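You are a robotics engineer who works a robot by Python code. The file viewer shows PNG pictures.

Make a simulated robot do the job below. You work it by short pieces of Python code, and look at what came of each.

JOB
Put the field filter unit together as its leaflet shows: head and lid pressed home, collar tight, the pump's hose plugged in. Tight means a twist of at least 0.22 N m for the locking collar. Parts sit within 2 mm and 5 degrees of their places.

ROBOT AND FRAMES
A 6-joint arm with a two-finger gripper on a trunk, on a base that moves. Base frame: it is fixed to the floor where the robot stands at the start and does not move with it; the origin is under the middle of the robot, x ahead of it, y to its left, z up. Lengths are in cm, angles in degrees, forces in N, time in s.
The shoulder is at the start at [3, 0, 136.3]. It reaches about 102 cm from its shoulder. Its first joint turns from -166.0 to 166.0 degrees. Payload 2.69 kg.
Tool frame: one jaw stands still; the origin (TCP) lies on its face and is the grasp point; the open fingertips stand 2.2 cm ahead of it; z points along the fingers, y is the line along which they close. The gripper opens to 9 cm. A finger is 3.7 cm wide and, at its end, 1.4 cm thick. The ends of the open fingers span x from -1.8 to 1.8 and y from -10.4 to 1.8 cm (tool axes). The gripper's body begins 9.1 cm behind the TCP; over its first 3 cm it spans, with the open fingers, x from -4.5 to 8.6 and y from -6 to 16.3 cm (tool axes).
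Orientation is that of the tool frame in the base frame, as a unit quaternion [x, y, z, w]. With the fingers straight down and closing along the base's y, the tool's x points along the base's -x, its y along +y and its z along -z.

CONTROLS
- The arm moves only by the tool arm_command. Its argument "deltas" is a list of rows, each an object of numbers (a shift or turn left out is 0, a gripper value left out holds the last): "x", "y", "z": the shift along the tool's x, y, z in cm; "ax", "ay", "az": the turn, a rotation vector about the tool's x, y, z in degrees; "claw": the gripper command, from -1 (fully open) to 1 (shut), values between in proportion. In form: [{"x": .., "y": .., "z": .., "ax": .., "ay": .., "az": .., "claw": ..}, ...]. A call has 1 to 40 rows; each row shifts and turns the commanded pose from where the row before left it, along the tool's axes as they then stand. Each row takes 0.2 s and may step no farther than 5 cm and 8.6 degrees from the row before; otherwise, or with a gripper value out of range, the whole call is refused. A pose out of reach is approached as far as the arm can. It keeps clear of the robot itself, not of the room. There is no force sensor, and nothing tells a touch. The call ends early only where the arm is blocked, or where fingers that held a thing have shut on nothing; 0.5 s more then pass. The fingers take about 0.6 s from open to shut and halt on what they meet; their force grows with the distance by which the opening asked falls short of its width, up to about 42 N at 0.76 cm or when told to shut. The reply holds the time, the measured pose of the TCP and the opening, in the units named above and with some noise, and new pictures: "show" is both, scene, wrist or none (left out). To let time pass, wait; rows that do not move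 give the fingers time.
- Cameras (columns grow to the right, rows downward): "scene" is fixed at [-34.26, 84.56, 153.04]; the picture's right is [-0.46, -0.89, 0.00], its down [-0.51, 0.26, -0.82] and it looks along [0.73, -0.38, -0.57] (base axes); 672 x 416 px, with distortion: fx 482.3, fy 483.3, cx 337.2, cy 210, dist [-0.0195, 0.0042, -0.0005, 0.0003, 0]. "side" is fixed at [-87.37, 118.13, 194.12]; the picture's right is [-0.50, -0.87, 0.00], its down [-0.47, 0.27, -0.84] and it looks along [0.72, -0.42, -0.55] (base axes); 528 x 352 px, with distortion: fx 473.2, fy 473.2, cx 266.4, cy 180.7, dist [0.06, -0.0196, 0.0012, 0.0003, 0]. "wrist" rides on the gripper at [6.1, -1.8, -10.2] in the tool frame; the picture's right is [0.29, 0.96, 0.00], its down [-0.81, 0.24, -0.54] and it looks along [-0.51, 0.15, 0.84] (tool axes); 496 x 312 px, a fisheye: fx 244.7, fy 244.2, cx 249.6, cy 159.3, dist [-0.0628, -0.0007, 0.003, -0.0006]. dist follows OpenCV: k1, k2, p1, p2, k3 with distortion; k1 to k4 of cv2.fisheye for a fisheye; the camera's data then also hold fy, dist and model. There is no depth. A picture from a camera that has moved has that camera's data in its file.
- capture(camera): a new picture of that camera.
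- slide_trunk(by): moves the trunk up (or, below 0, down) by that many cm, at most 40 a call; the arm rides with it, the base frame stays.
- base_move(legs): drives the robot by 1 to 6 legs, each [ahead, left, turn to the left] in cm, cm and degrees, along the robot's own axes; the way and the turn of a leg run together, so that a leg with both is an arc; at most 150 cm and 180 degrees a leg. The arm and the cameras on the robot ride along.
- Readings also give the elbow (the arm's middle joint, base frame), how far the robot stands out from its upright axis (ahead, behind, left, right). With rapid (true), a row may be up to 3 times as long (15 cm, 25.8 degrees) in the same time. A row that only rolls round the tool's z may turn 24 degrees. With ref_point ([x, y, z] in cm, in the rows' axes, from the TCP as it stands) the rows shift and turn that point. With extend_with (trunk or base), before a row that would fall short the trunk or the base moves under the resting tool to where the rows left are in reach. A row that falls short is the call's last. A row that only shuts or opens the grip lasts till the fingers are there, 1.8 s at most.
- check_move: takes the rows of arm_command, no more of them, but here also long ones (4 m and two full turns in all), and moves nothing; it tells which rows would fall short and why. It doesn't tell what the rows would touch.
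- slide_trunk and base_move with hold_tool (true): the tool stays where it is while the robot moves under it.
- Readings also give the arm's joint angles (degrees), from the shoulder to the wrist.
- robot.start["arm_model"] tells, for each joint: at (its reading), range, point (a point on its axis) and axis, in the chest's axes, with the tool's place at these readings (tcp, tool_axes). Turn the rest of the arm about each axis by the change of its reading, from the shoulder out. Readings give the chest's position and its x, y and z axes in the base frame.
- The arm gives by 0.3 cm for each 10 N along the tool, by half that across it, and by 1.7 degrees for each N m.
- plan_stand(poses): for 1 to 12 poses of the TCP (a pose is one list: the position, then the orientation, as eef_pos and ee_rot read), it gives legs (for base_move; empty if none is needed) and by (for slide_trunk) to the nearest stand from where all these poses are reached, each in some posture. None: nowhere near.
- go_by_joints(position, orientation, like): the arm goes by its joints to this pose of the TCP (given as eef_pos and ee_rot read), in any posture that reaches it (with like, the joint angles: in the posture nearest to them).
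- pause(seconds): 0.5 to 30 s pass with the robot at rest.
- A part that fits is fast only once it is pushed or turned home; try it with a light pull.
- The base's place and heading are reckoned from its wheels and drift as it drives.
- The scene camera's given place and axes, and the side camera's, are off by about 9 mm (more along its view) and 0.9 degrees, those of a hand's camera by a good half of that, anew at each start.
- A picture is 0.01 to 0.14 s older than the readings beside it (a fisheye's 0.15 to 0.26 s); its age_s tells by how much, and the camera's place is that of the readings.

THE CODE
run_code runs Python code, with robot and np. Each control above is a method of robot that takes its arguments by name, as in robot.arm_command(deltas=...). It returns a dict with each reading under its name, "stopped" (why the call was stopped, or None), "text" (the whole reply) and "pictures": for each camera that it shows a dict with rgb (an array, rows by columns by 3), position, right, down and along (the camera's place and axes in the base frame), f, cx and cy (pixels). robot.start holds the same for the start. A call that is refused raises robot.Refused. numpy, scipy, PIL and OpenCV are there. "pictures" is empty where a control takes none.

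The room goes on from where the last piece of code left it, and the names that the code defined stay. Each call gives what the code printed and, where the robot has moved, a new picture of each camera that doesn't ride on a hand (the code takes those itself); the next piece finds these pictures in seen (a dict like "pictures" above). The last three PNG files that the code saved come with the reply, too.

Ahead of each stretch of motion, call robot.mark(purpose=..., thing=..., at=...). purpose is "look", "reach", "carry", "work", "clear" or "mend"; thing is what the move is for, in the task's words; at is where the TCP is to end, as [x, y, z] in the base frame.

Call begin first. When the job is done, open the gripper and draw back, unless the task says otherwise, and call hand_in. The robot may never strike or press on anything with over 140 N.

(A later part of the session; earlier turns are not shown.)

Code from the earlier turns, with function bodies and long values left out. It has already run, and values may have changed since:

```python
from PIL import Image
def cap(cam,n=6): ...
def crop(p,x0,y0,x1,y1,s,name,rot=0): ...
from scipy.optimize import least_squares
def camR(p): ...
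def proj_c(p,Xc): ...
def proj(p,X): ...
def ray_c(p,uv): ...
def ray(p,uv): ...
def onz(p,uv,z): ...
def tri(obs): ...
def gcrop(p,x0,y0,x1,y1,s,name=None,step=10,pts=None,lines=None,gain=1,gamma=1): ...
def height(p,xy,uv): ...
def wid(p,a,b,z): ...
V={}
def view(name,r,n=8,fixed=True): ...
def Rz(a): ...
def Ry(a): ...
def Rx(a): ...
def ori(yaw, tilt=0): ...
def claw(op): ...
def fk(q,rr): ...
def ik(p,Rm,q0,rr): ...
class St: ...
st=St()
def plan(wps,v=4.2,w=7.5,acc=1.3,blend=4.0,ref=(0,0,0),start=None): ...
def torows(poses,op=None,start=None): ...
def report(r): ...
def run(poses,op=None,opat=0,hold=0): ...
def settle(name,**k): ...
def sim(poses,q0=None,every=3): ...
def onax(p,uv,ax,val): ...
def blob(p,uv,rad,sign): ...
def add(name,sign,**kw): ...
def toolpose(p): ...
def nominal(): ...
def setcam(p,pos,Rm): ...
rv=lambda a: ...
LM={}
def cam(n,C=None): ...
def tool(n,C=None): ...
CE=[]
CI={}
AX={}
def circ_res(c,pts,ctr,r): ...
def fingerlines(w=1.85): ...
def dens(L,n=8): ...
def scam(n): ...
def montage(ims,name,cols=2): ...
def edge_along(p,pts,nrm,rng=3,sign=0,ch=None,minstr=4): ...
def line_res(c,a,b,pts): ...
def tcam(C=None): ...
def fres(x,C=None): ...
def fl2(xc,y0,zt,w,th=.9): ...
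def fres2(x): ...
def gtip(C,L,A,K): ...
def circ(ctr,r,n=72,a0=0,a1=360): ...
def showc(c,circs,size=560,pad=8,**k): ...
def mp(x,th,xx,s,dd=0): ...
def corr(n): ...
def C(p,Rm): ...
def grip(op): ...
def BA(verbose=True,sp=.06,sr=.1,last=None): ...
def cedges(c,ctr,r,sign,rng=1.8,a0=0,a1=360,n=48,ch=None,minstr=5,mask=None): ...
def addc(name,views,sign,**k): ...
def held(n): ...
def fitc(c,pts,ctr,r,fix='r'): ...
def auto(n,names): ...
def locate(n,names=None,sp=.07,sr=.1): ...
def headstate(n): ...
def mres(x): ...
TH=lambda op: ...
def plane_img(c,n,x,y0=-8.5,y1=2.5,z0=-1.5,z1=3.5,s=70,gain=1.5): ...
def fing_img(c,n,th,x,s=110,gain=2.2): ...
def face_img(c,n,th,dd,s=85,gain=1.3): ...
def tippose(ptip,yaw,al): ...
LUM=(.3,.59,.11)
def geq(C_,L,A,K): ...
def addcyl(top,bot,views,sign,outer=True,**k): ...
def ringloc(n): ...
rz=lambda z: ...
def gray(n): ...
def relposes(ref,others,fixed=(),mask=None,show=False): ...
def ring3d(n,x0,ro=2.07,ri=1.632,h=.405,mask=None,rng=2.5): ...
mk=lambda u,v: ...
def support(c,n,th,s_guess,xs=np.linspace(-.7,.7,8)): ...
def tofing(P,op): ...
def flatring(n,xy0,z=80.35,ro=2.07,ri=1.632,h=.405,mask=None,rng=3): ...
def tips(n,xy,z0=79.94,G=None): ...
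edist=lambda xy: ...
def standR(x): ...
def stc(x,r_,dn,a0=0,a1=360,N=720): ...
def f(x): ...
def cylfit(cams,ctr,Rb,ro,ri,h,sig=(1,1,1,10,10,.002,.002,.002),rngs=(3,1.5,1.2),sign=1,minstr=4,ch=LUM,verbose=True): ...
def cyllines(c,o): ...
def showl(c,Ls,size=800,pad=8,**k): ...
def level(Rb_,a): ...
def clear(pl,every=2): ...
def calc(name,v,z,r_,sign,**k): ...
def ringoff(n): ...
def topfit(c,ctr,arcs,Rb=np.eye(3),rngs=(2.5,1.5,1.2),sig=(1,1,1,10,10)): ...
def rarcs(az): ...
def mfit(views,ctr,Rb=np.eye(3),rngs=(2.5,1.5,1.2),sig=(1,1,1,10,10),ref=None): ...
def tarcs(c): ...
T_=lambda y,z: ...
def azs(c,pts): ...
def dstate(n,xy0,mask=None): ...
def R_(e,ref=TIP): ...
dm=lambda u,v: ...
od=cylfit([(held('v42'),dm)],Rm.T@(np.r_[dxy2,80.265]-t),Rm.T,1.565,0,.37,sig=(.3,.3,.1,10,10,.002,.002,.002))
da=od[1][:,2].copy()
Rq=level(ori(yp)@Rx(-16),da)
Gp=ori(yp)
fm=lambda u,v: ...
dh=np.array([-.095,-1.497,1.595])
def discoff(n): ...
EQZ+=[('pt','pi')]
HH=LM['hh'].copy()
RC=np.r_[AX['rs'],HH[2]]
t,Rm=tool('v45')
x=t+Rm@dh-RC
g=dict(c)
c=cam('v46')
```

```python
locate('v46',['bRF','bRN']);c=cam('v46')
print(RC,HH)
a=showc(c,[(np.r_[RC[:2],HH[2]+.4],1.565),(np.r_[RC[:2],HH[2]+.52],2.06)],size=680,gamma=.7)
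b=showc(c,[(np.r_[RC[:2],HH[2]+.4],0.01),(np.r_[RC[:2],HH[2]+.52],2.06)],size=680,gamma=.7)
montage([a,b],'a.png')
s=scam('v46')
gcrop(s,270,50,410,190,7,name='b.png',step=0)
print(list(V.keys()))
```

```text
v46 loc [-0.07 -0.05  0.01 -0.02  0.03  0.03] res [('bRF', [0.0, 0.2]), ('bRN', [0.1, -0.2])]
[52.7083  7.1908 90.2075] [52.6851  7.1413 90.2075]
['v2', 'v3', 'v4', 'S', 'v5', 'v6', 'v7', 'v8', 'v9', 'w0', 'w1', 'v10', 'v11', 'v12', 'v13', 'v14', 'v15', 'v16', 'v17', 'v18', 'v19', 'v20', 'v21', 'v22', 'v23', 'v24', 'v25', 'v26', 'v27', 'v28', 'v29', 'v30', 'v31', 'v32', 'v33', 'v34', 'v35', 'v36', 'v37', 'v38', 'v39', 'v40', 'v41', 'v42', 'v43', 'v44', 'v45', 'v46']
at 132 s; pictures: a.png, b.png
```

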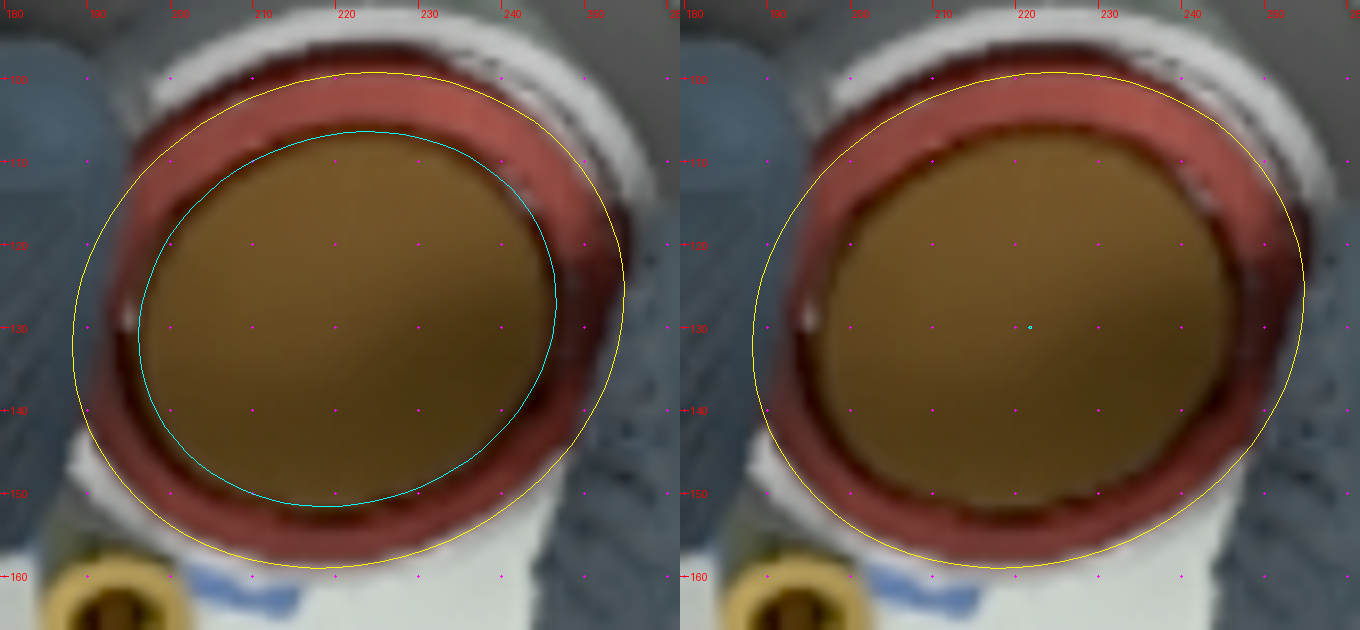

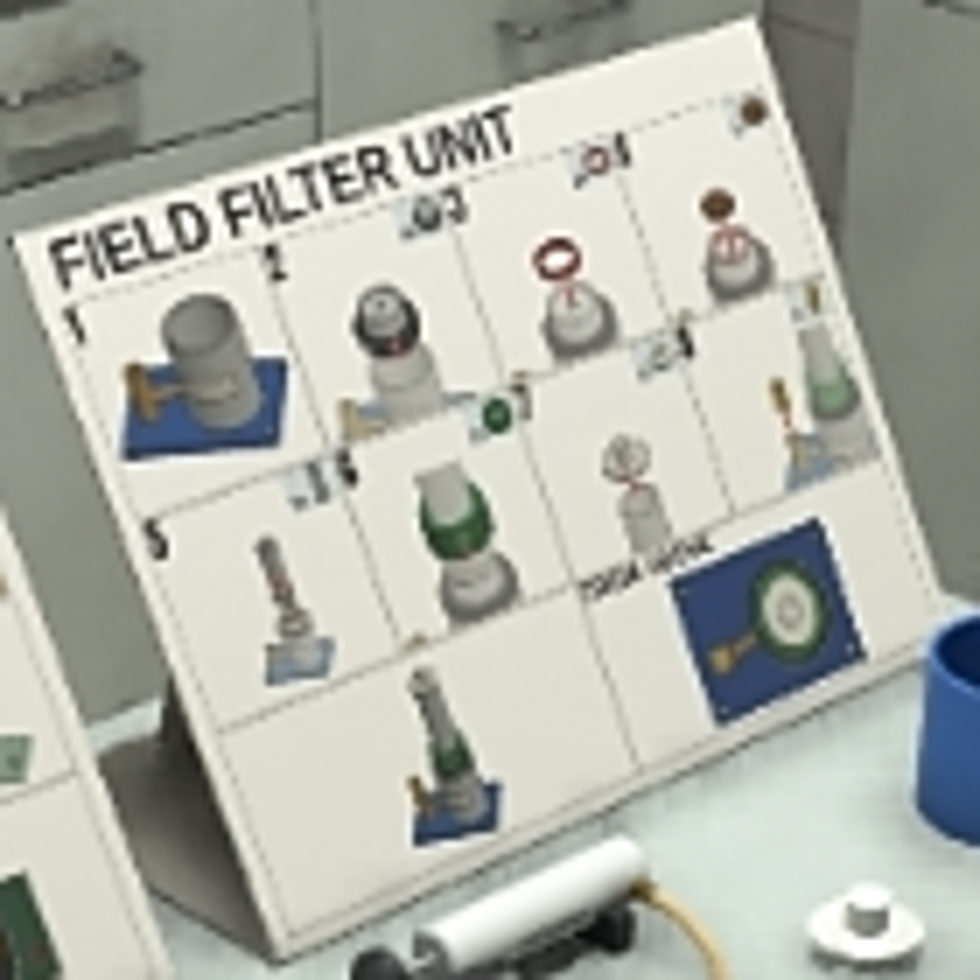

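```python
TB=np.array([44.41,49.51,80.03])
ims=[];nm=[]
for n in V:
    if n=='S' or n[0]=='w':continue
    c=cam(n);
    P=np.array([TB,TB+[0,0,11.1]]);d=(P-c['position'])@c['along']
    if d.min()<3:continue
    q=proj(c,P)
    if (q[:,0]>20).all() and (q[:,0]<476).all() and (q[:,1]>10).all() and (q[:,1]<300).all():
        nm.append((n,round(float(np.linalg.norm(P.mean(0)-c['position'])),1),np.round(q).tolist()))
print(nm)
```

```text
[('v3', 39.0, [[351.0, 96.0], [380.0, 121.0]]), ('v4', 36.7, [[152.0, 25.0], [120.0, 29.0]]), ('v9', 41.0, [[412.0, 36.0], [454.0, 48.0]]), ('v28', 52.1, [[35.0, 121.0], [35.0, 68.0]]), ('v29', 51.6, [[33.0, 110.0], [35.0, 55.0]]), ('v30', 51.6, [[33.0, 110.0], [35.0, 55.0]]), ('v31', 51.6, [[33.0, 110.0], [35.0, 55.0]]), ('v32', 51.5, [[32.0, 109.0], [35.0, 54.0]]), ('v35', 48.9, [[440.0, 227.0], [462.0, 269.0]]), ('v41', 56.1, [[438.0, 211.0], [464.0, 246.0]]), ('v42', 56.0, [[438.0, 211.0], [464.0, 246.0]]), ('v43', 54.5, [[434.0, 209.0], [461.0, 245.0]])]
at 132 s; pictures: none, as the robot has not moved
```

```python
ims=[]
for c in [cam('v3'),cam('v4'),cam('v31'),scam('v46')]:
    ims.append(showc(c,[(TB,2.35),(TB+[0,0,11.06],2.03)],size=500,gamma=.8))
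montage(ims,'a.png')
Rt=ori(115)
pg=np.r_[TB[:2],90.0]+Rt[:,1]*2.03
ph=pg+Rt[:,1]*0.7+[0,0,5.0]
corr('v46')
pl=plan([(st.p+[0,0,5.5],st.R),C(ph+[1.5,-8,4],Rt),C(ph,Rt)],blend=3)
sim(pl);clear(pl);print(len(pl))
```

```text
cmd-true [-0.04 -0.04 -0.17] [-0.2   0.43  0.03]
0 [51.8  6.7 94. ] [  22.   37.   99.  -15.   56. -126.] 0.0
3 [50.6 11.3 98.8] [  18.   29.  104.  -12.   58. -125.] 0.0
6 [47.7 23.2 98.8] [   7.   20.  117.   -6.   50. -117.] 0.0
9 [44.7 35.2 98.8] [  -7.   15.  126.   -1.   42. -106.] 0.0
12 [42.4 45.8 96.1] [-22.  17. 128.  -0.  36. -93.] 0.0
14 [41.9 48.3 94.8] [-26.  19. 127.   0.  34. -89.] 0.0
0 lowest body point [ 57.4  14.4 101. ] min dist to robot axis 43.5
2 lowest body point [ 57.1  15.4 105.2] min dist to robot axis 42.6
4 lowest body point [ 54.8  22.7 106.3] min dist to robot axis 36.8
6 lowest body point [ 52.3  30.5 106.8] min dist to robot axis 31.4
8 lowest body point [ 49.9  38.2 107.4] min dist to robot axis 27.5
10 lowest body point [ 47.4  45.9 107.7] min dist to robot axis 25.6
12 lowest body point [ 46.   52.5 105.1] min dist to robot axis 26.7
14 lowest body point [ 45.5  55.  103.9] min dist to robot axis 27.5
15
at 132 s; pictures: a.png
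```

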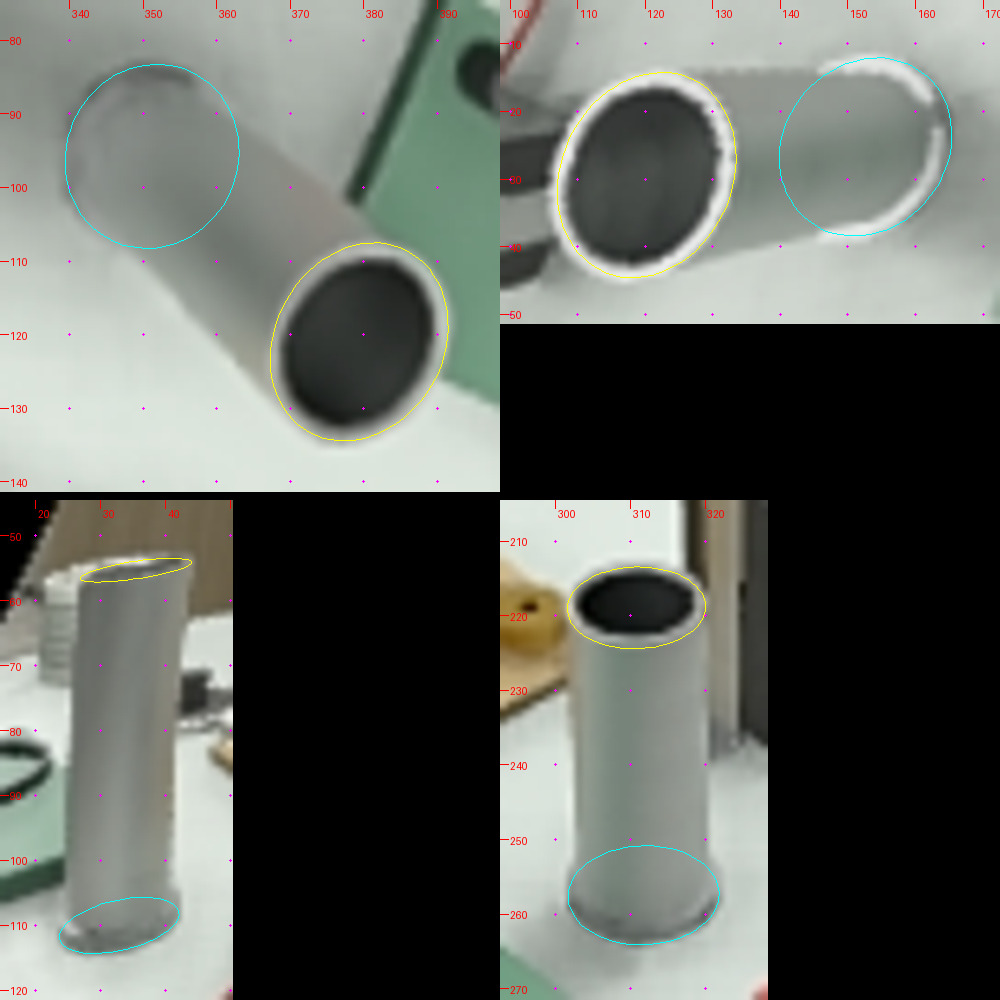

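```python
robot.mark(purpose='reach',thing='steel tube',at=[round(float(x),1) for x in pg])
run(pl,op=5.6,opat=3)
p=settle('v47');c=cam('v47')
gcrop(c,0,0,496,312,2.4,name='a.png',step=50,lines=[proj(c,circ(TB,2.35)),proj(c,circ(TB+[0,0,11.06],2.03))],pts=proj(c,np.array([LM[k] for k in ['bLN','bLF','bRN','nut1','nut2','sp1','batscr','gA']])))
```

```text
t 136.0 pos [42.06, 48.13, 94.96] err [ 0.16 -0.19  0.13] rot err [ 0.04 -0.05 -0.12] open 5.61 q [-25.4, 18.5, 0.0, 127.4, -0.1, 34.4, -89.0]  
v47 pos [42.05, 48.15, 94.96] err [ 0.15 -0.17  0.13] rot [ 0.01 -0.12 -0.1 ] open 5.61
at 136 s; pictures: scene, side, a.png
```

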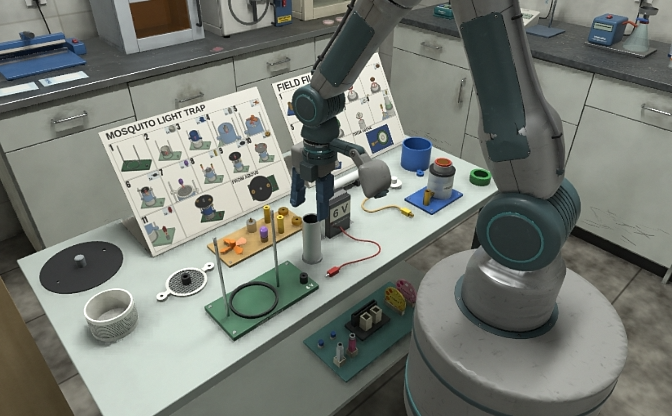

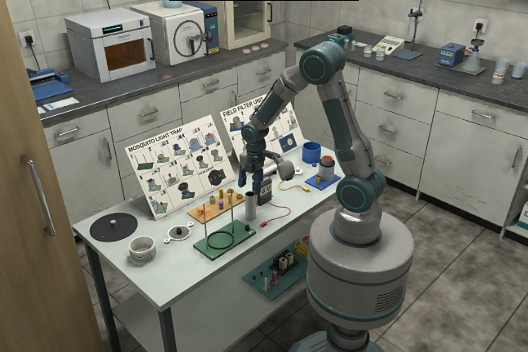

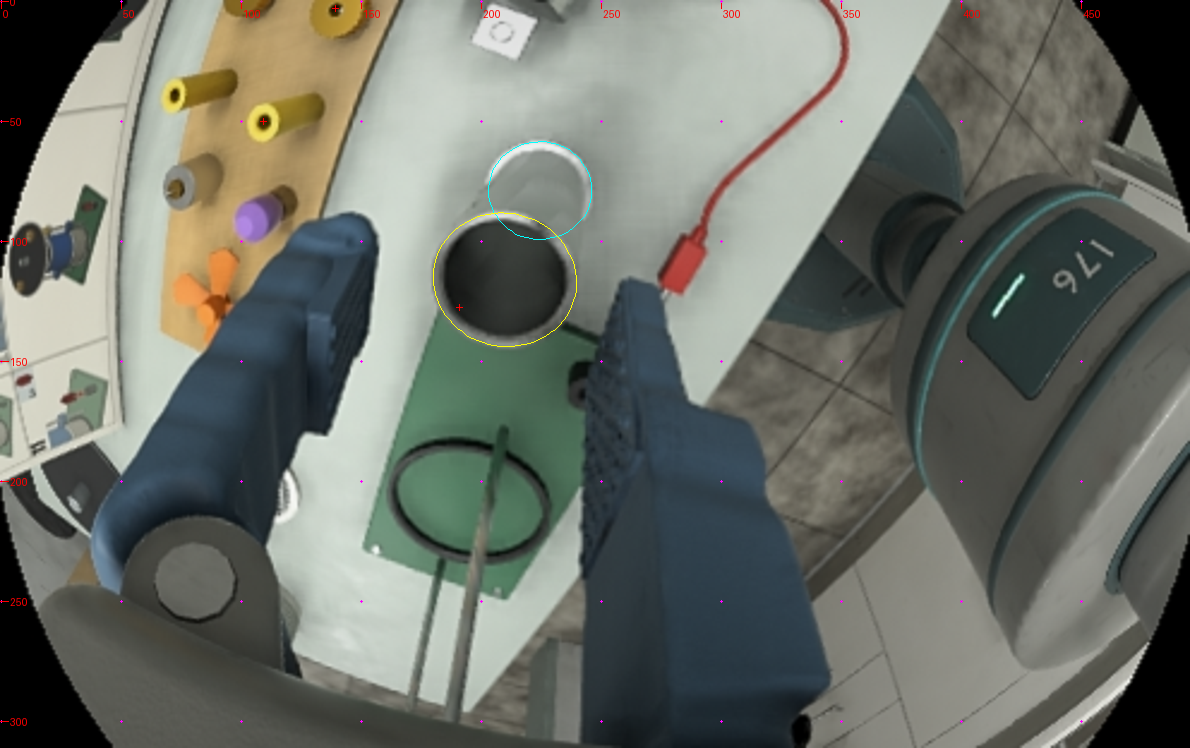

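```python
locate('v47',['sp1','sp2','gC','nut1']);c=cam('v47')
AX['tube']=TB[:2].copy();CI['tin']=('tube',91.09,1.76);CI['tout']=('tube',91.09,2.03);CI['tfl']=('tube',80.3,2.37)
addc('tin',['v47','v3','v4'],1)
addc('tout',['v47'],-1,a0=50,a1=180)
addc('tout',['v4'],-1)
addc('tfl',['v47'],-1,a0=220,a1=370)
def jf(x):
    res=[]
    for k,n,e in CE:
        if k in('tin','tout','tfl'):
            z,r_={'tin':(x[2],x[3]),'tout':(x[2],x[4]),'tfl':(x[5],x[6])}[k]
            res.append(circ_res(cam(n),e,np.r_[x[:2],z],r_))
    res.append([(x[5]-80.3)/.1])
    return np.concatenate(res)
s=least_squares(jf,[44.41,49.51,91.09,1.76,2.03,80.3,2.37],loss='soft_l1',f_scale=.3);print(s.x,np.std(s.fun))
x=s.x
montage([showc(c,[(np.r_[x[:3]],x[3]),(np.r_[x[:3]],x[4]),(np.r_[x[:2],x[5]],x[6])],size=700),showc(c,[(np.r_[x[:3]],x[4]+.3),(np.r_[x[:2],x[5]],x[6]+.3)],size=700,pad=4)],'a.png')
corr('v47')
```

```text
v47 loc [ 0.01  0.01 -0.   -0.16 -0.11  0.04] res [('sp1', [-0.3, 0.2]), ('sp2', [-0.3, 0.1]), ('gC', [0.2, -0.5]), ('nut1', [0.6, -0.1])]
[44.4766 49.4653 91.1269  1.7647  2.1141 80.3396  2.3723] 0.27738178737707303
cmd-true [-0.12  0.1  -0.2 ] [0.13 0.2  0.07]
at 136 s; pictures: a.png
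```

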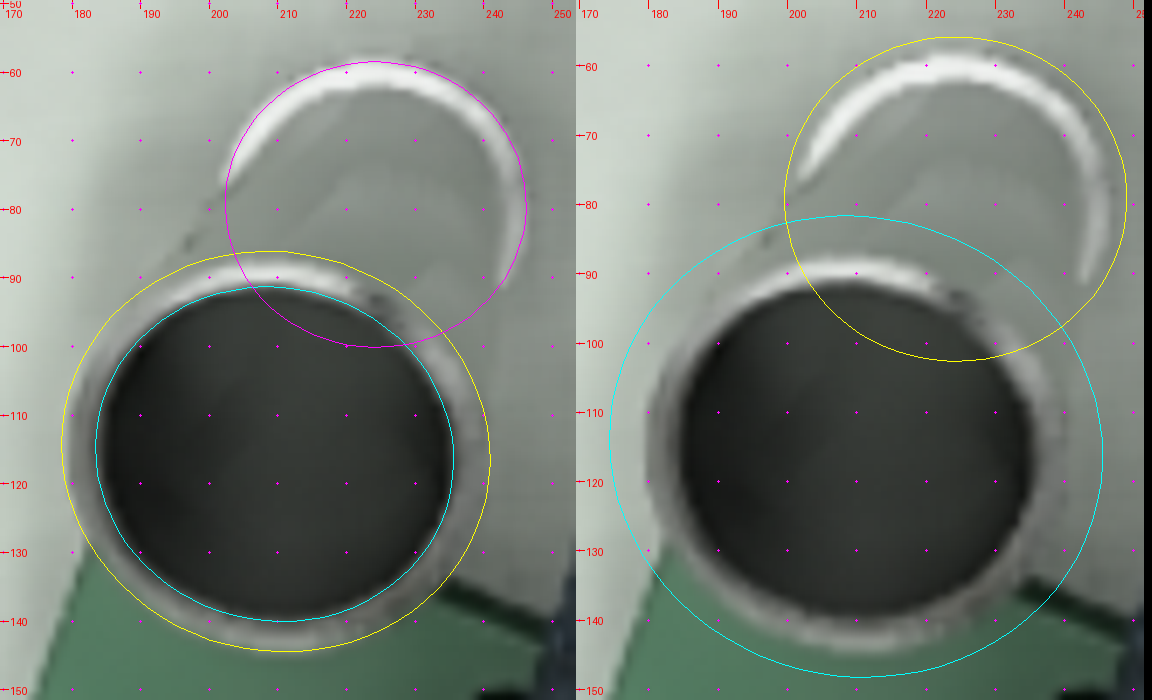

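```python
TB=np.array([44.46,49.47,80.03]);AX['tube']=TB[:2].copy()
CE[:]=[o for o in CE if o[0] not in('tin','tout','tfl')]
pg=np.r_[TB[:2],89.9]+Rt[:,1]*2.13
pl=plan([C(pg+Rt[:,1]*.4+[0,0,1.5],Rt),C(pg,Rt)],v=2.5,acc=.8,blend=.8)
run(pl)
grip(3.35)
p=settle('v48');c=cam('v48')
gcrop(c,140,40,320,220,5,name='a.png',step=20,lines=[proj(c,circ(TB+[0,0,.3],2.37)),proj(c,circ(TB+[0,0,11.09],2.05))])
```

```text
t 137.8 pos [42.43, 48.78, 89.77] err [0.02 0.11 0.07] rot err [ 0.09 -0.07 -0.17] open 5.61 q [-25.7, 25.3, 0.0, 127.9, 0.5, 26.7, -89.2]  
t 138.8 pos [42.41, 48.73, 89.99] err [-0.    0.06  0.29] rot err [ 0.05  0.09 -0.16] open 4.0 q [-25.7, 25.2, 0.0, 127.9, 0.5, 26.8, -89.3]  
v48 pos [42.42, 48.73, 89.99] err [0.01 0.06 0.29] rot [-0.04  0.13 -0.17] open 4.0
at 139 s; pictures: scene, side, a.png
```

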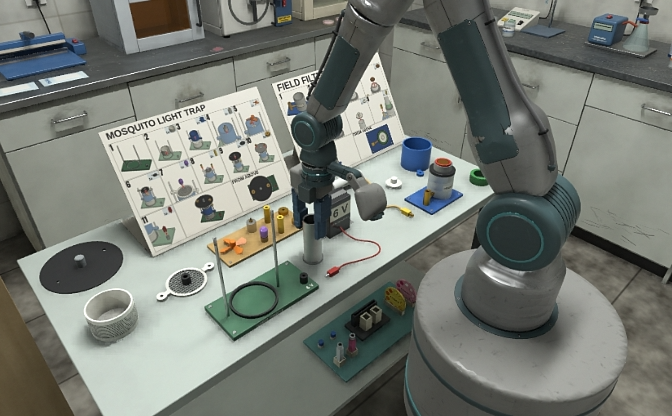

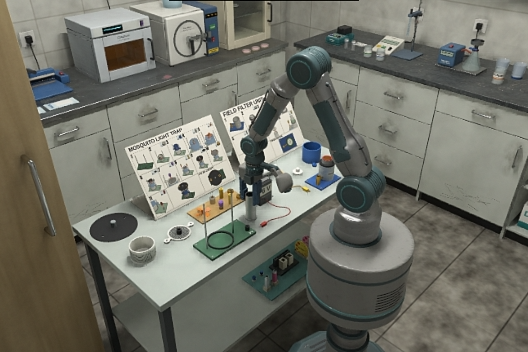

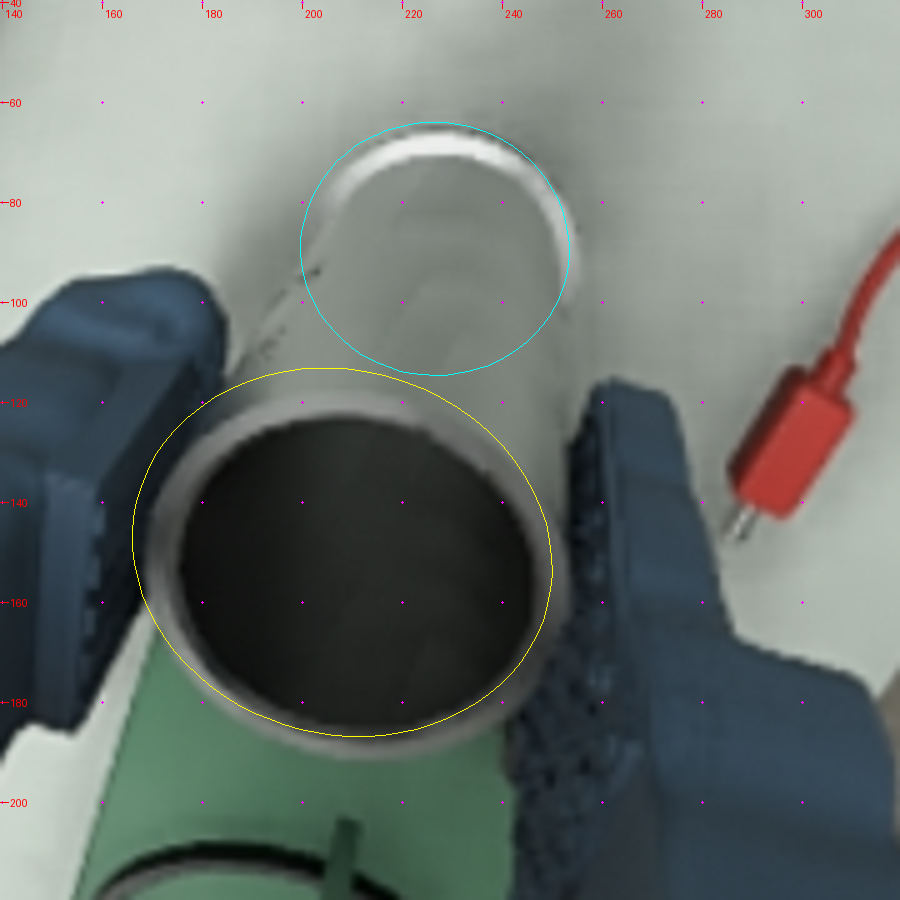

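```python
tb=np.array([-.1,-2.03,9.9])  # tube bottom centre in the tool frame (first guess)
pt=np.r_[HH[:2],90.73]-Rt@tb
robot.mark(purpose='carry',thing='steel tube',at=[round(float(x),1) for x in pt])
st.dp=np.array([0,0.0,-.17])
pl=plan([(st.p+[0,0,13.5],st.R),C(pt+[-1,5,3.6],Rt),C(pt+[0,0,1.6],Rt)],blend=4)
sim(pl,every=2)
run(pl)
p=settle('v49');c=cam('v49')
gcrop(c,120,0,340,220,4.5,name='a.png',step=20,lines=[proj(c,circ(HH+[0,0,.27],2.44)),proj(c,circ(HH+[0,0,-1.4],3.46))],pts=proj(c,np.array([LM[k] for k in ['bLN','bLF','bRN','bRF','ear']])))
s=scam('v49');gcrop(s,410,100,470,210,8,name='b.png',step=10)
```

```text
0 [42.4 48.7 90.5] [-25.  25. 127.   1.  28. -90.] 0.0
2 [42.4 48.7 95.8] [-25.  19. 126.   1.  36. -90.] 0.0
4 [ 42.7  47.2 102.5] [-23.  11. 123.   0.  46. -92.] 0.0
6 [ 44.2  39.9 103.4] [ -13.    9.  124.    0.   47. -102.] 0.0
8 [ 45.8  31.9 103.6] [  -1.   10.  123.    0.   47. -114.] 0.0
10 [ 47.4  23.8 103.8] [  10.   12.  119.    0.   49. -125.] 0.0
12 [ 49.   15.8 104. ] [  19.   16.  113.    0.   51. -134.] 0.0
14 [ 50.4   8.7 103.1] [  26.   22.  106.    0.   52. -141.] 0.0
16 [ 50.9   6.2 102.1] [  28.   24.  104.    0.   52. -143.] 0.0
t 143.7 pos [50.61, 6.21, 102.37] err [-0.28  0.02  0.31] rot err [ 0.09 -0.07 -0.17] open 4.0 q [28.4, 23.0, 0.0, 105.0, 0.1, 52.1, -142.9]  
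v49 pos [50.61, 6.19, 102.36] err [-0.28 -0.    0.3 ] rot [-0.01 -0.07 -0.21] open 4.0
at 144 s; pictures: scene, side, a.png, b.png
```

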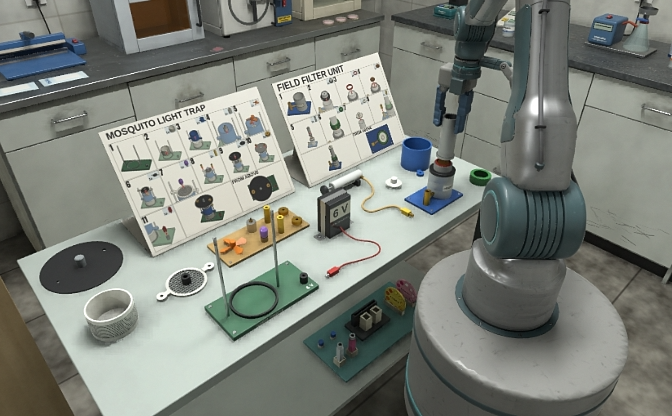

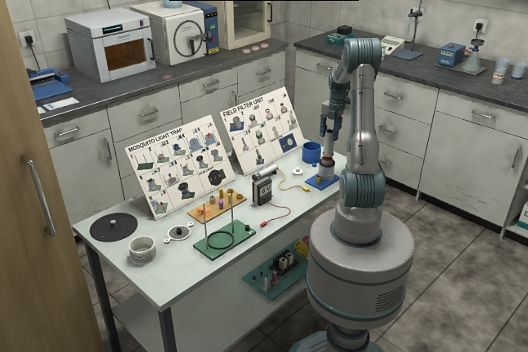

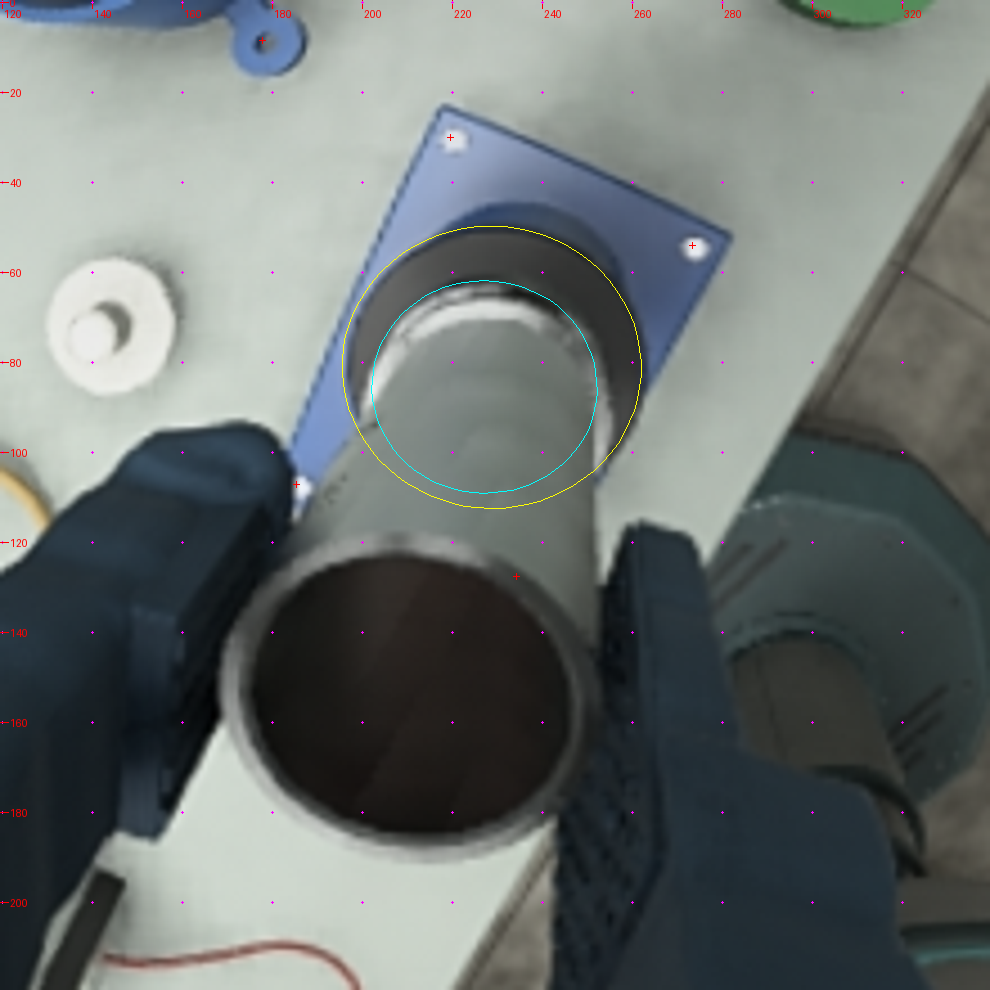

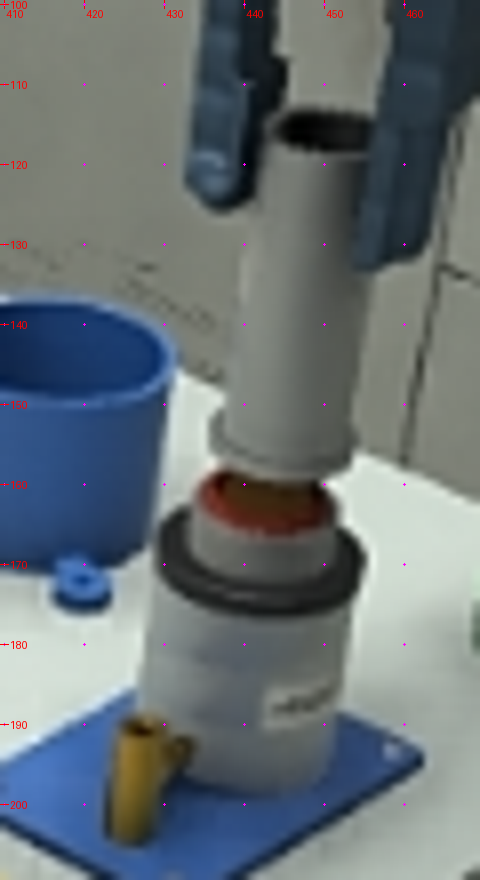

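```python
locate('v49',['bRF','bRN','ear'])
CI['hft']=('head',HH[2]-1.4,3.46)
addc('hfl',['v49'],1,a0=250,a1=345,ch=(0,0,1),minstr=3)
t,Rm=locate('v49')
def flat(c):  # camera in a frame where z is up along the tube (tool frame turned)
    F=np.diag([-1.,1,-1]);return setcam(c,F@c['position'],F@camR(c))
F=np.diag([-1.,1,-1])
def tubefit(n):
    c=flat(held(n))
    top=np.array([.1,-2.05,1.25])
    for rng in (4,2,1.5):
        e=cedges(c,top,1.75,1,rng,n=90);top,_,sd=fitc(c,e,top,1.75)
    e=cedges(c,top,2.07,1,2,-60,60,n=40);print('top',F@top,sd,'outer',fitc(c,e,top,2.07,fix='z'))
    fl=np.array([.1,-2.05,top[2]-10.7])
    for rng in (2.5,1.5,1.2):
        e=cedges(c,fl,2.37,-1,rng,90,270,n=60);fl,_,sd=fitc(c,e,fl,2.37,fix='both')
    e2=cedges(c,fl,2.07,1,1.5,120,240,n=60);fl2,_,sd2=fitc(c,e2,fl,2.07,fix='both')
    print('flange',F@fl,sd,len(e),'inner',F@fl2,sd2,fitc(c,e,fl,2.37,fix='z'))
    showc(c,[(top,1.75),(top,2.07),(fl,2.37)],size=900,pts=e).save('a.png')
    return F@top,F@fl
ttop,tfl=tubefit('v49')
ax=(ttop-tfl)/np.linalg.norm(ttop-tfl);tb=ttop-11.09*ax
print('bottom',t+Rm@tb-HH,'axis',np.degrees(Rm@ax)[:2])
s=scam('v49');B=t+Rm@tb
montage([showc(s,[(B,2.37),(B+[0,0,.4],2.37),(HH+[0,0,.27],2.44),(HH+[0,0,-1.4],3.46),(t+Rm@ttop,2.07)],size=900,step=0),showc(cam('v49'),[(HH+[0,0,.27],2.44),(HH+[0,0,-1.4],3.46),(HH+[0,0,-2.23],3.48)],size=700)],'b.png')
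```

```text
v49 loc [ 0.09 -0.01 -0.09 -0.01 -0.02 -0.06] res [('bRF', [-0.4, -0.0]), ('bRN', [-0.3, -0.0]), ('ear', [1.0, -0.1])]
v49 loc [ 0.09  0.   -0.09 -0.02 -0.02 -0.07] res [('bRF', [-0.3, -0.1]), ('bRN', [-0.2, -0.1]), ('ear', [1.0, -0.1])]
top [ 0.2748 -2.042  -1.5423] 0.5037127309043932 outer (array([-0.2706, -1.9998,  1.5423]), np.float64(1.993332441028472), np.float64(0.1551114214584069))
flange [ 0.2055 -2.0391  9.1577] 0.4475807520726935 53 inner [ 0.1613 -2.0049  9.1577] 0.2613764226672006 (array([-0.1818, -2.0419, -9.1577]), np.float64(2.3890990765194258), np.float64(0.4369735808172334))
bottom [-0.0549 -0.3137  2.6096] axis [ 0.3282 -0.5127]
at 144 s; pictures: a.png, b.png
```

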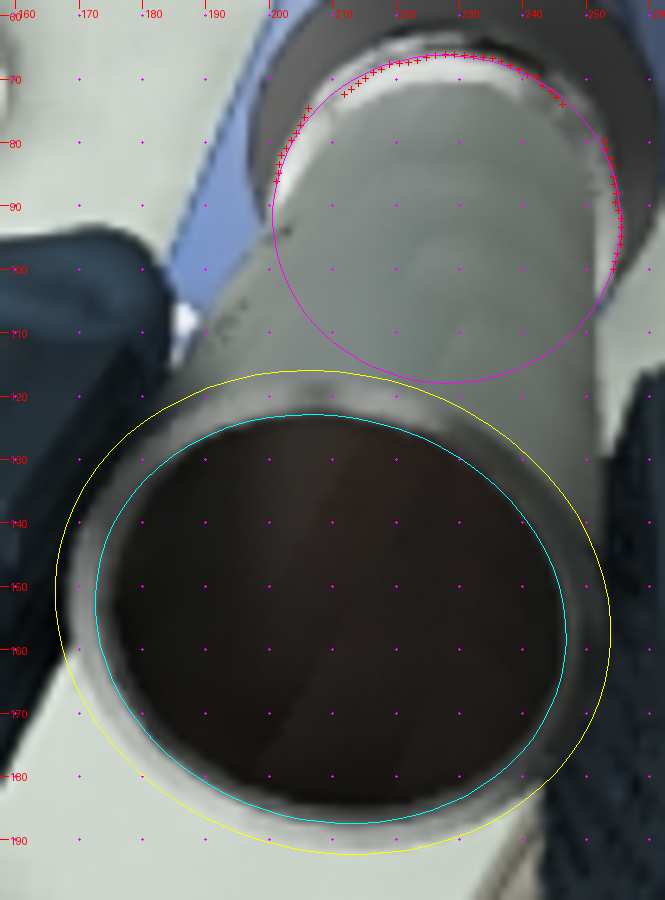

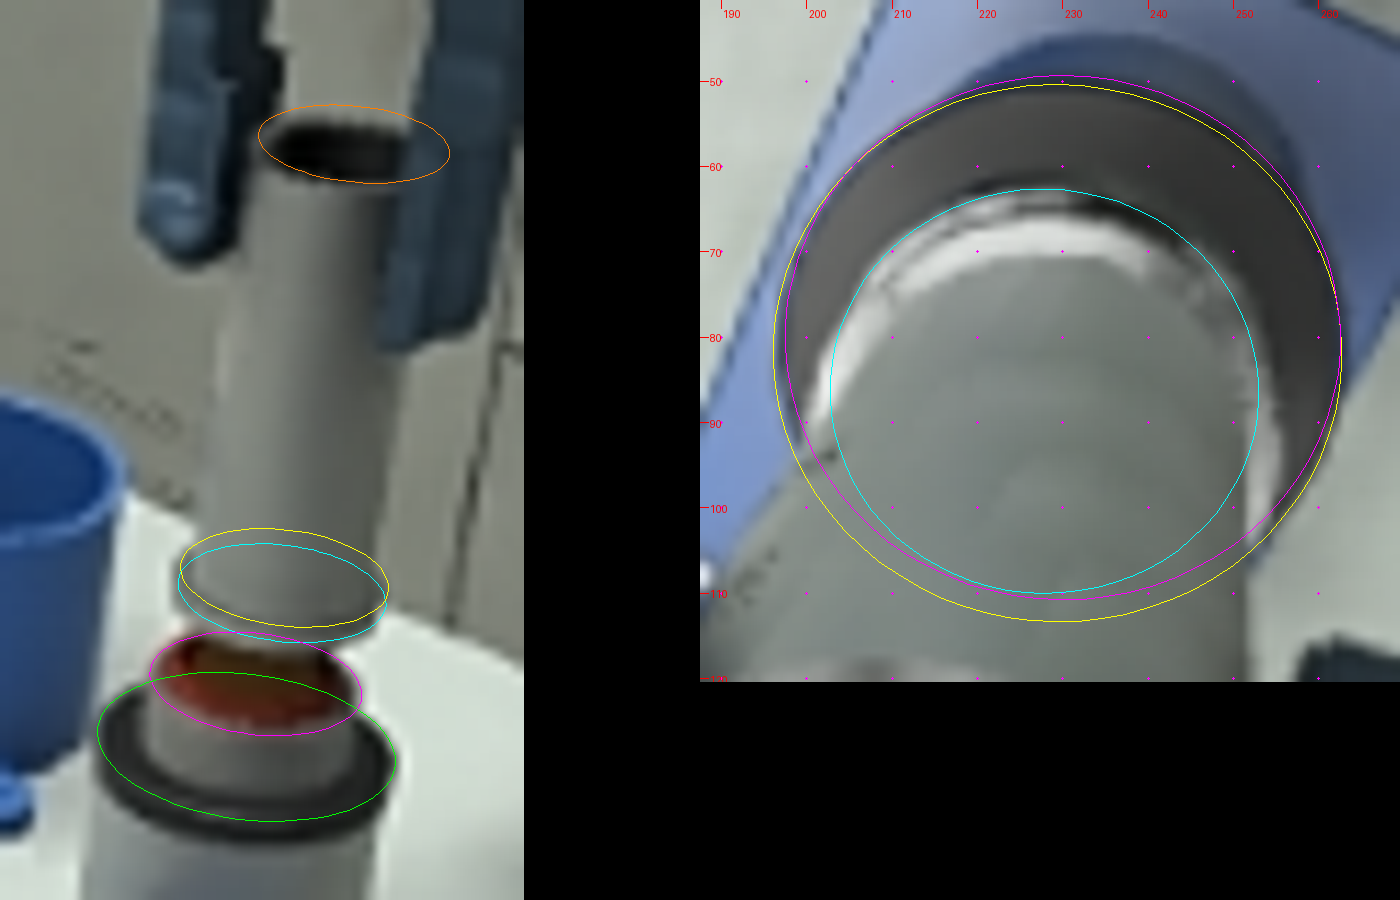

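```python
tb=np.array([.07,-2.02,9.9]);ttop=np.array([.05,-2.02,-1.2])
corr('v49');t,Rm=tool('v49');print(t+Rm@tb-HH)
pt=np.r_[HH[:2],HH[2]+.52]-Rt@tb
run(plan([C(pt+[0,0,.35],Rt)],v=1,acc=.5))
p=settle('v50')
locate('v50',['bRF','bRN']);addc('hfl',['v50'],1,a0=250,a1=345,ch=(0,0,1),minstr=3);t,Rm=locate('v50')
B=t+Rm@tb;print('bottom',B-HH,np.degrees(-Rm[:2,2]));corr('v50')
s=scam('v50')
montage([showc(s,[(B,2.4),(B+[0,0,.4],2.4),(HH+[0,0,.27],2.44),(HH+[0,0,-1.4],3.46)],size=700,step=0),showc(cam('v50'),[(HH+[0,0,.27],2.44),(HH+[0,0,-1.4],3.46),(B+[0,0,.4],2.39)],size=700),gcrop(s,420,145,464,185,16,step=0),gcrop(cam('v50'),185,40,275,125,7.7,step=0)],'b.png')
```

```text
cmd-true [ 0.17  0.07 -0.31] [-0.05  0.04  0.26]
[-0.1289 -0.1999  2.2576]
t 145.4 pos [51.01, 6.49, 100.73] err [0.02 0.07 0.06] rot err [ 0.12 -0.36  0.06] open 4.0 q [28.0, 24.0, 0.0, 106.3, 0.1, 49.4, -143.1]  
v50 pos [51.02, 6.49, 100.73] err [0.03 0.07 0.06] rot [ 0.   -0.19  0.17] open 4.0
v50 loc [-0.1  -0.01  0.   -0.01  0.07 -0.  ] res [('bRF', [0.0, 0.1]), ('bRN', [0.1, 0.0])]
v50 loc [-0.15 -0.01 -0.   -0.    0.01  0.03] res [('bRF', [-0.1, -0.1]), ('bRN', [-0.1, -0.1])]
bottom [0.0858 0.1075 0.6526] [-0.1681 -0.0377]
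cmd-true [ 0.1  -0.02 -0.08] [-0.09  0.21 -0.14]
at 146 s; pictures: scene, side, b.png
```

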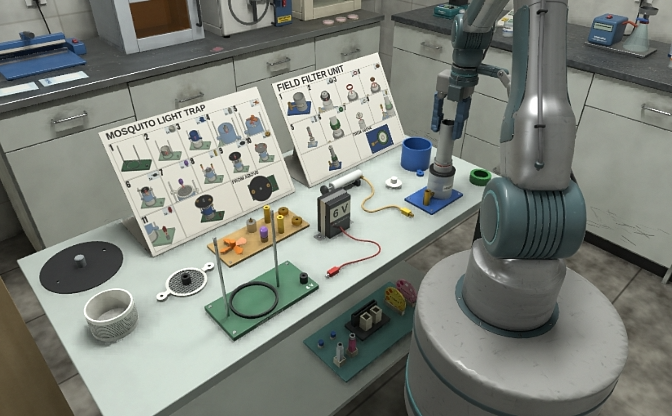

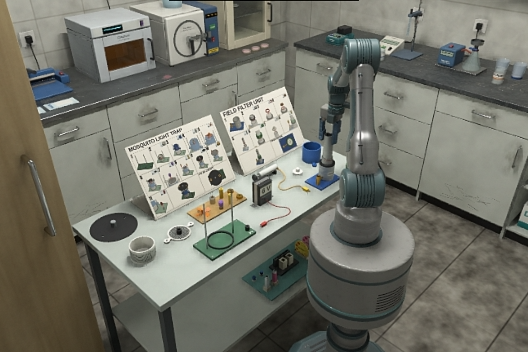

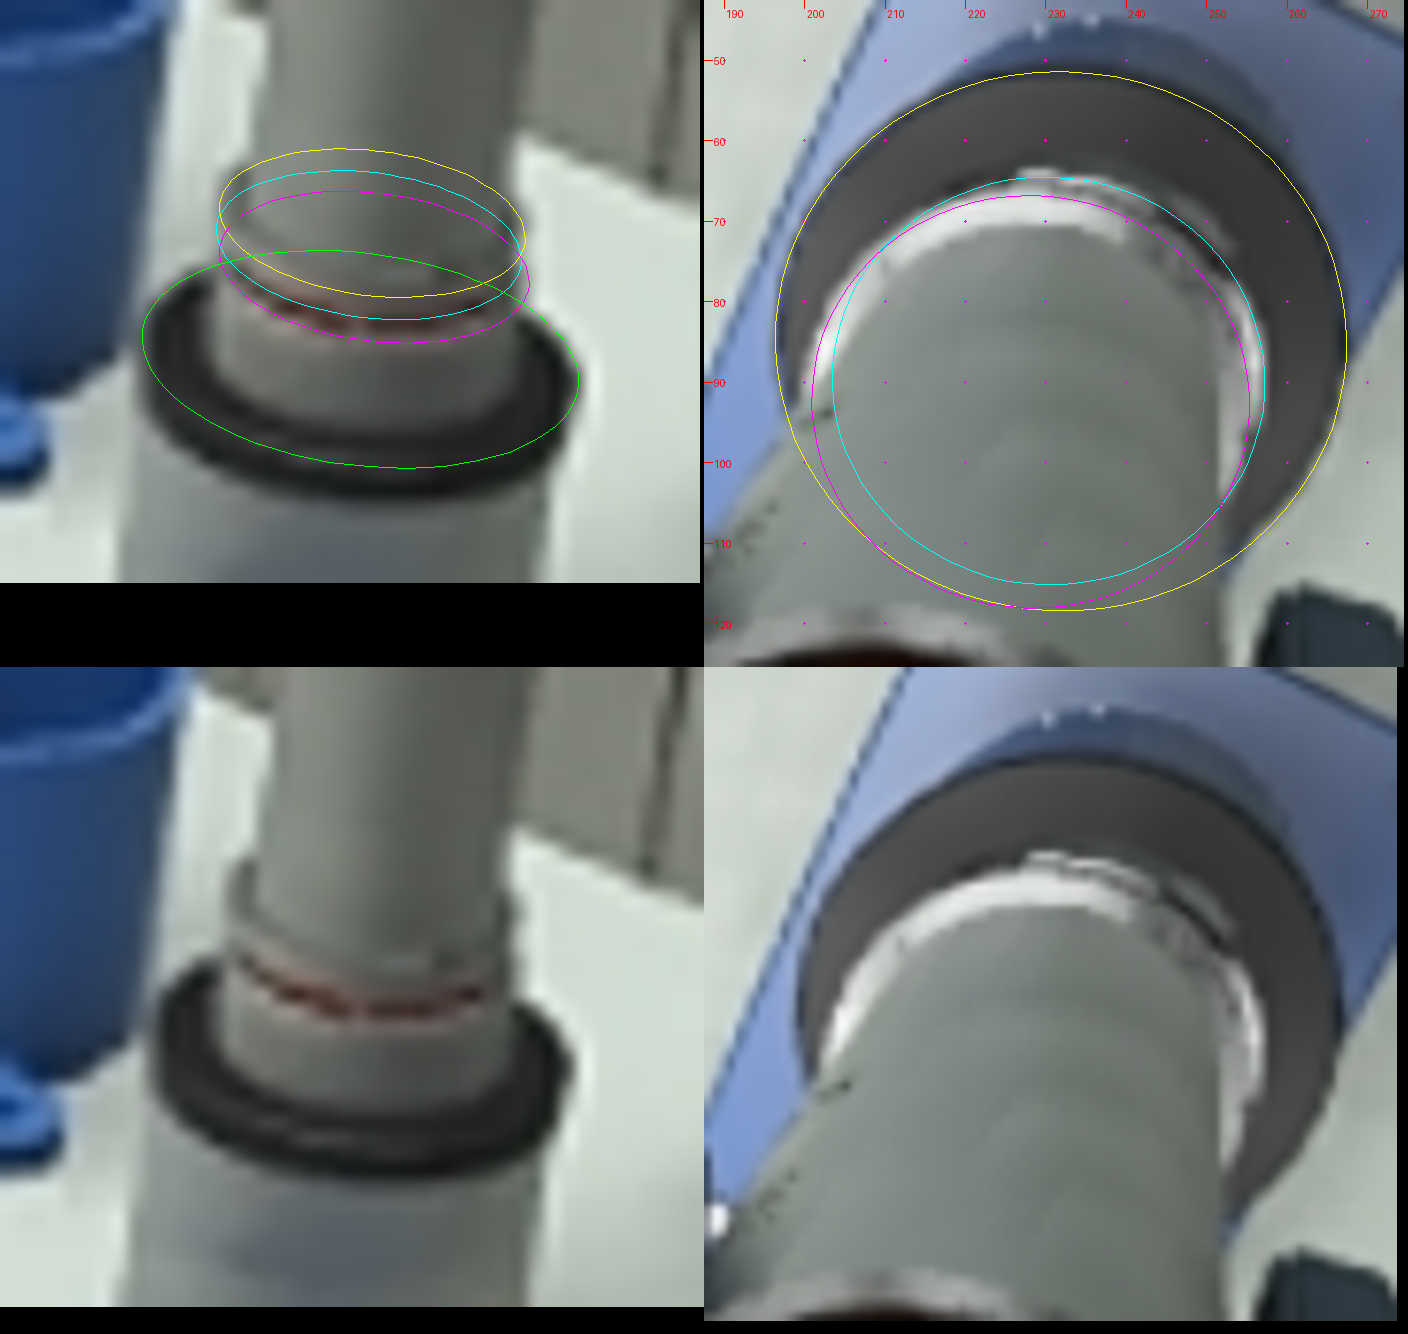

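```python
def tubeoff(n):
    locate(n,['bRF','bRN']);addc('hfl',[n],1,a0=250,a1=345,ch=(0,0,1),minstr=3);addc('hft',[n],1,a0=350,a1=560,ch=(0,0,1),minstr=3,n=70,mask=lambda u,v:(u<205 and v<88) or (u>255 and v<106));t,Rm=locate(n)
    B=t+Rm@tb;print('bottom',B-HH,np.degrees(-Rm[:2,2]));corr(n)
    s=scam(n)
    montage([showc(s,[(B,2.4),(B+[0,0,.4],2.4),(HH+[0,0,.27],2.44),(HH+[0,0,-1.4],3.46)],size=700,step=0),showc(cam(n),[(HH+[0,0,.27],2.44),(HH+[0,0,-1.4],3.46),(B+[0,0,.4],2.39)],size=700),gcrop(s,420,145,464,185,16,step=0),gcrop(cam(n),185,40,275,125,7.7,step=0)],'b.png')
    return B-HH
x=tubeoff('v50')
run([(st.p+np.array([-x[0]-.02,-x[1],0.02]),st.R)])
p=settle('v51');x=tubeoff('v51')
```

```text
v50 loc [-0.15 -0.01 -0.   -0.    0.01  0.03] res [('bRF', [-0.1, -0.1]), ('bRN', [-0.1, -0.1])]
v50 loc [-0.17 -0.02 -0.01  0.01 -0.01  0.04] res [('bRF', [-0.2, -0.1]), ('bRN', [-0.2, -0.1])]
bottom [0.0677 0.101  0.6423] [-0.1941 -0.0476]
cmd-true [ 0.13 -0.01 -0.07] [-0.1   0.24 -0.16]
t 146.4 pos [50.73, 6.34, 100.84] err [-0.17  0.02  0.15] rot err [ 0.18 -0.26  0.06] open 4.0 q [28.2, 23.9, 0.0, 106.4, 0.2, 49.4, -143.3]  
v51 pos [50.74, 6.35, 100.83] err [-0.16  0.03  0.14] rot [ 0.05 -0.25  0.08] open 4.0
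v51 loc [ 0.01 -0.01 -0.01 -0.   -0.01  0.  ] res [('bRF', [0.0, 0.0]), ('bRN', [-0.0, -0.0])]
v51 loc [-0.01 -0.02 -0.03  0.01 -0.03  0.02] res [('bRF', [-0.1, -0.0]), ('bRN', [-0.1, -0.1])]
bottom [-0.0526 -0.0011  0.7099] [-0.243 -0.074]
cmd-true [ 0.17 -0.01 -0.12] [-0.12  0.29 -0.09]
at 147 s; pictures: scene, side, b.png
```

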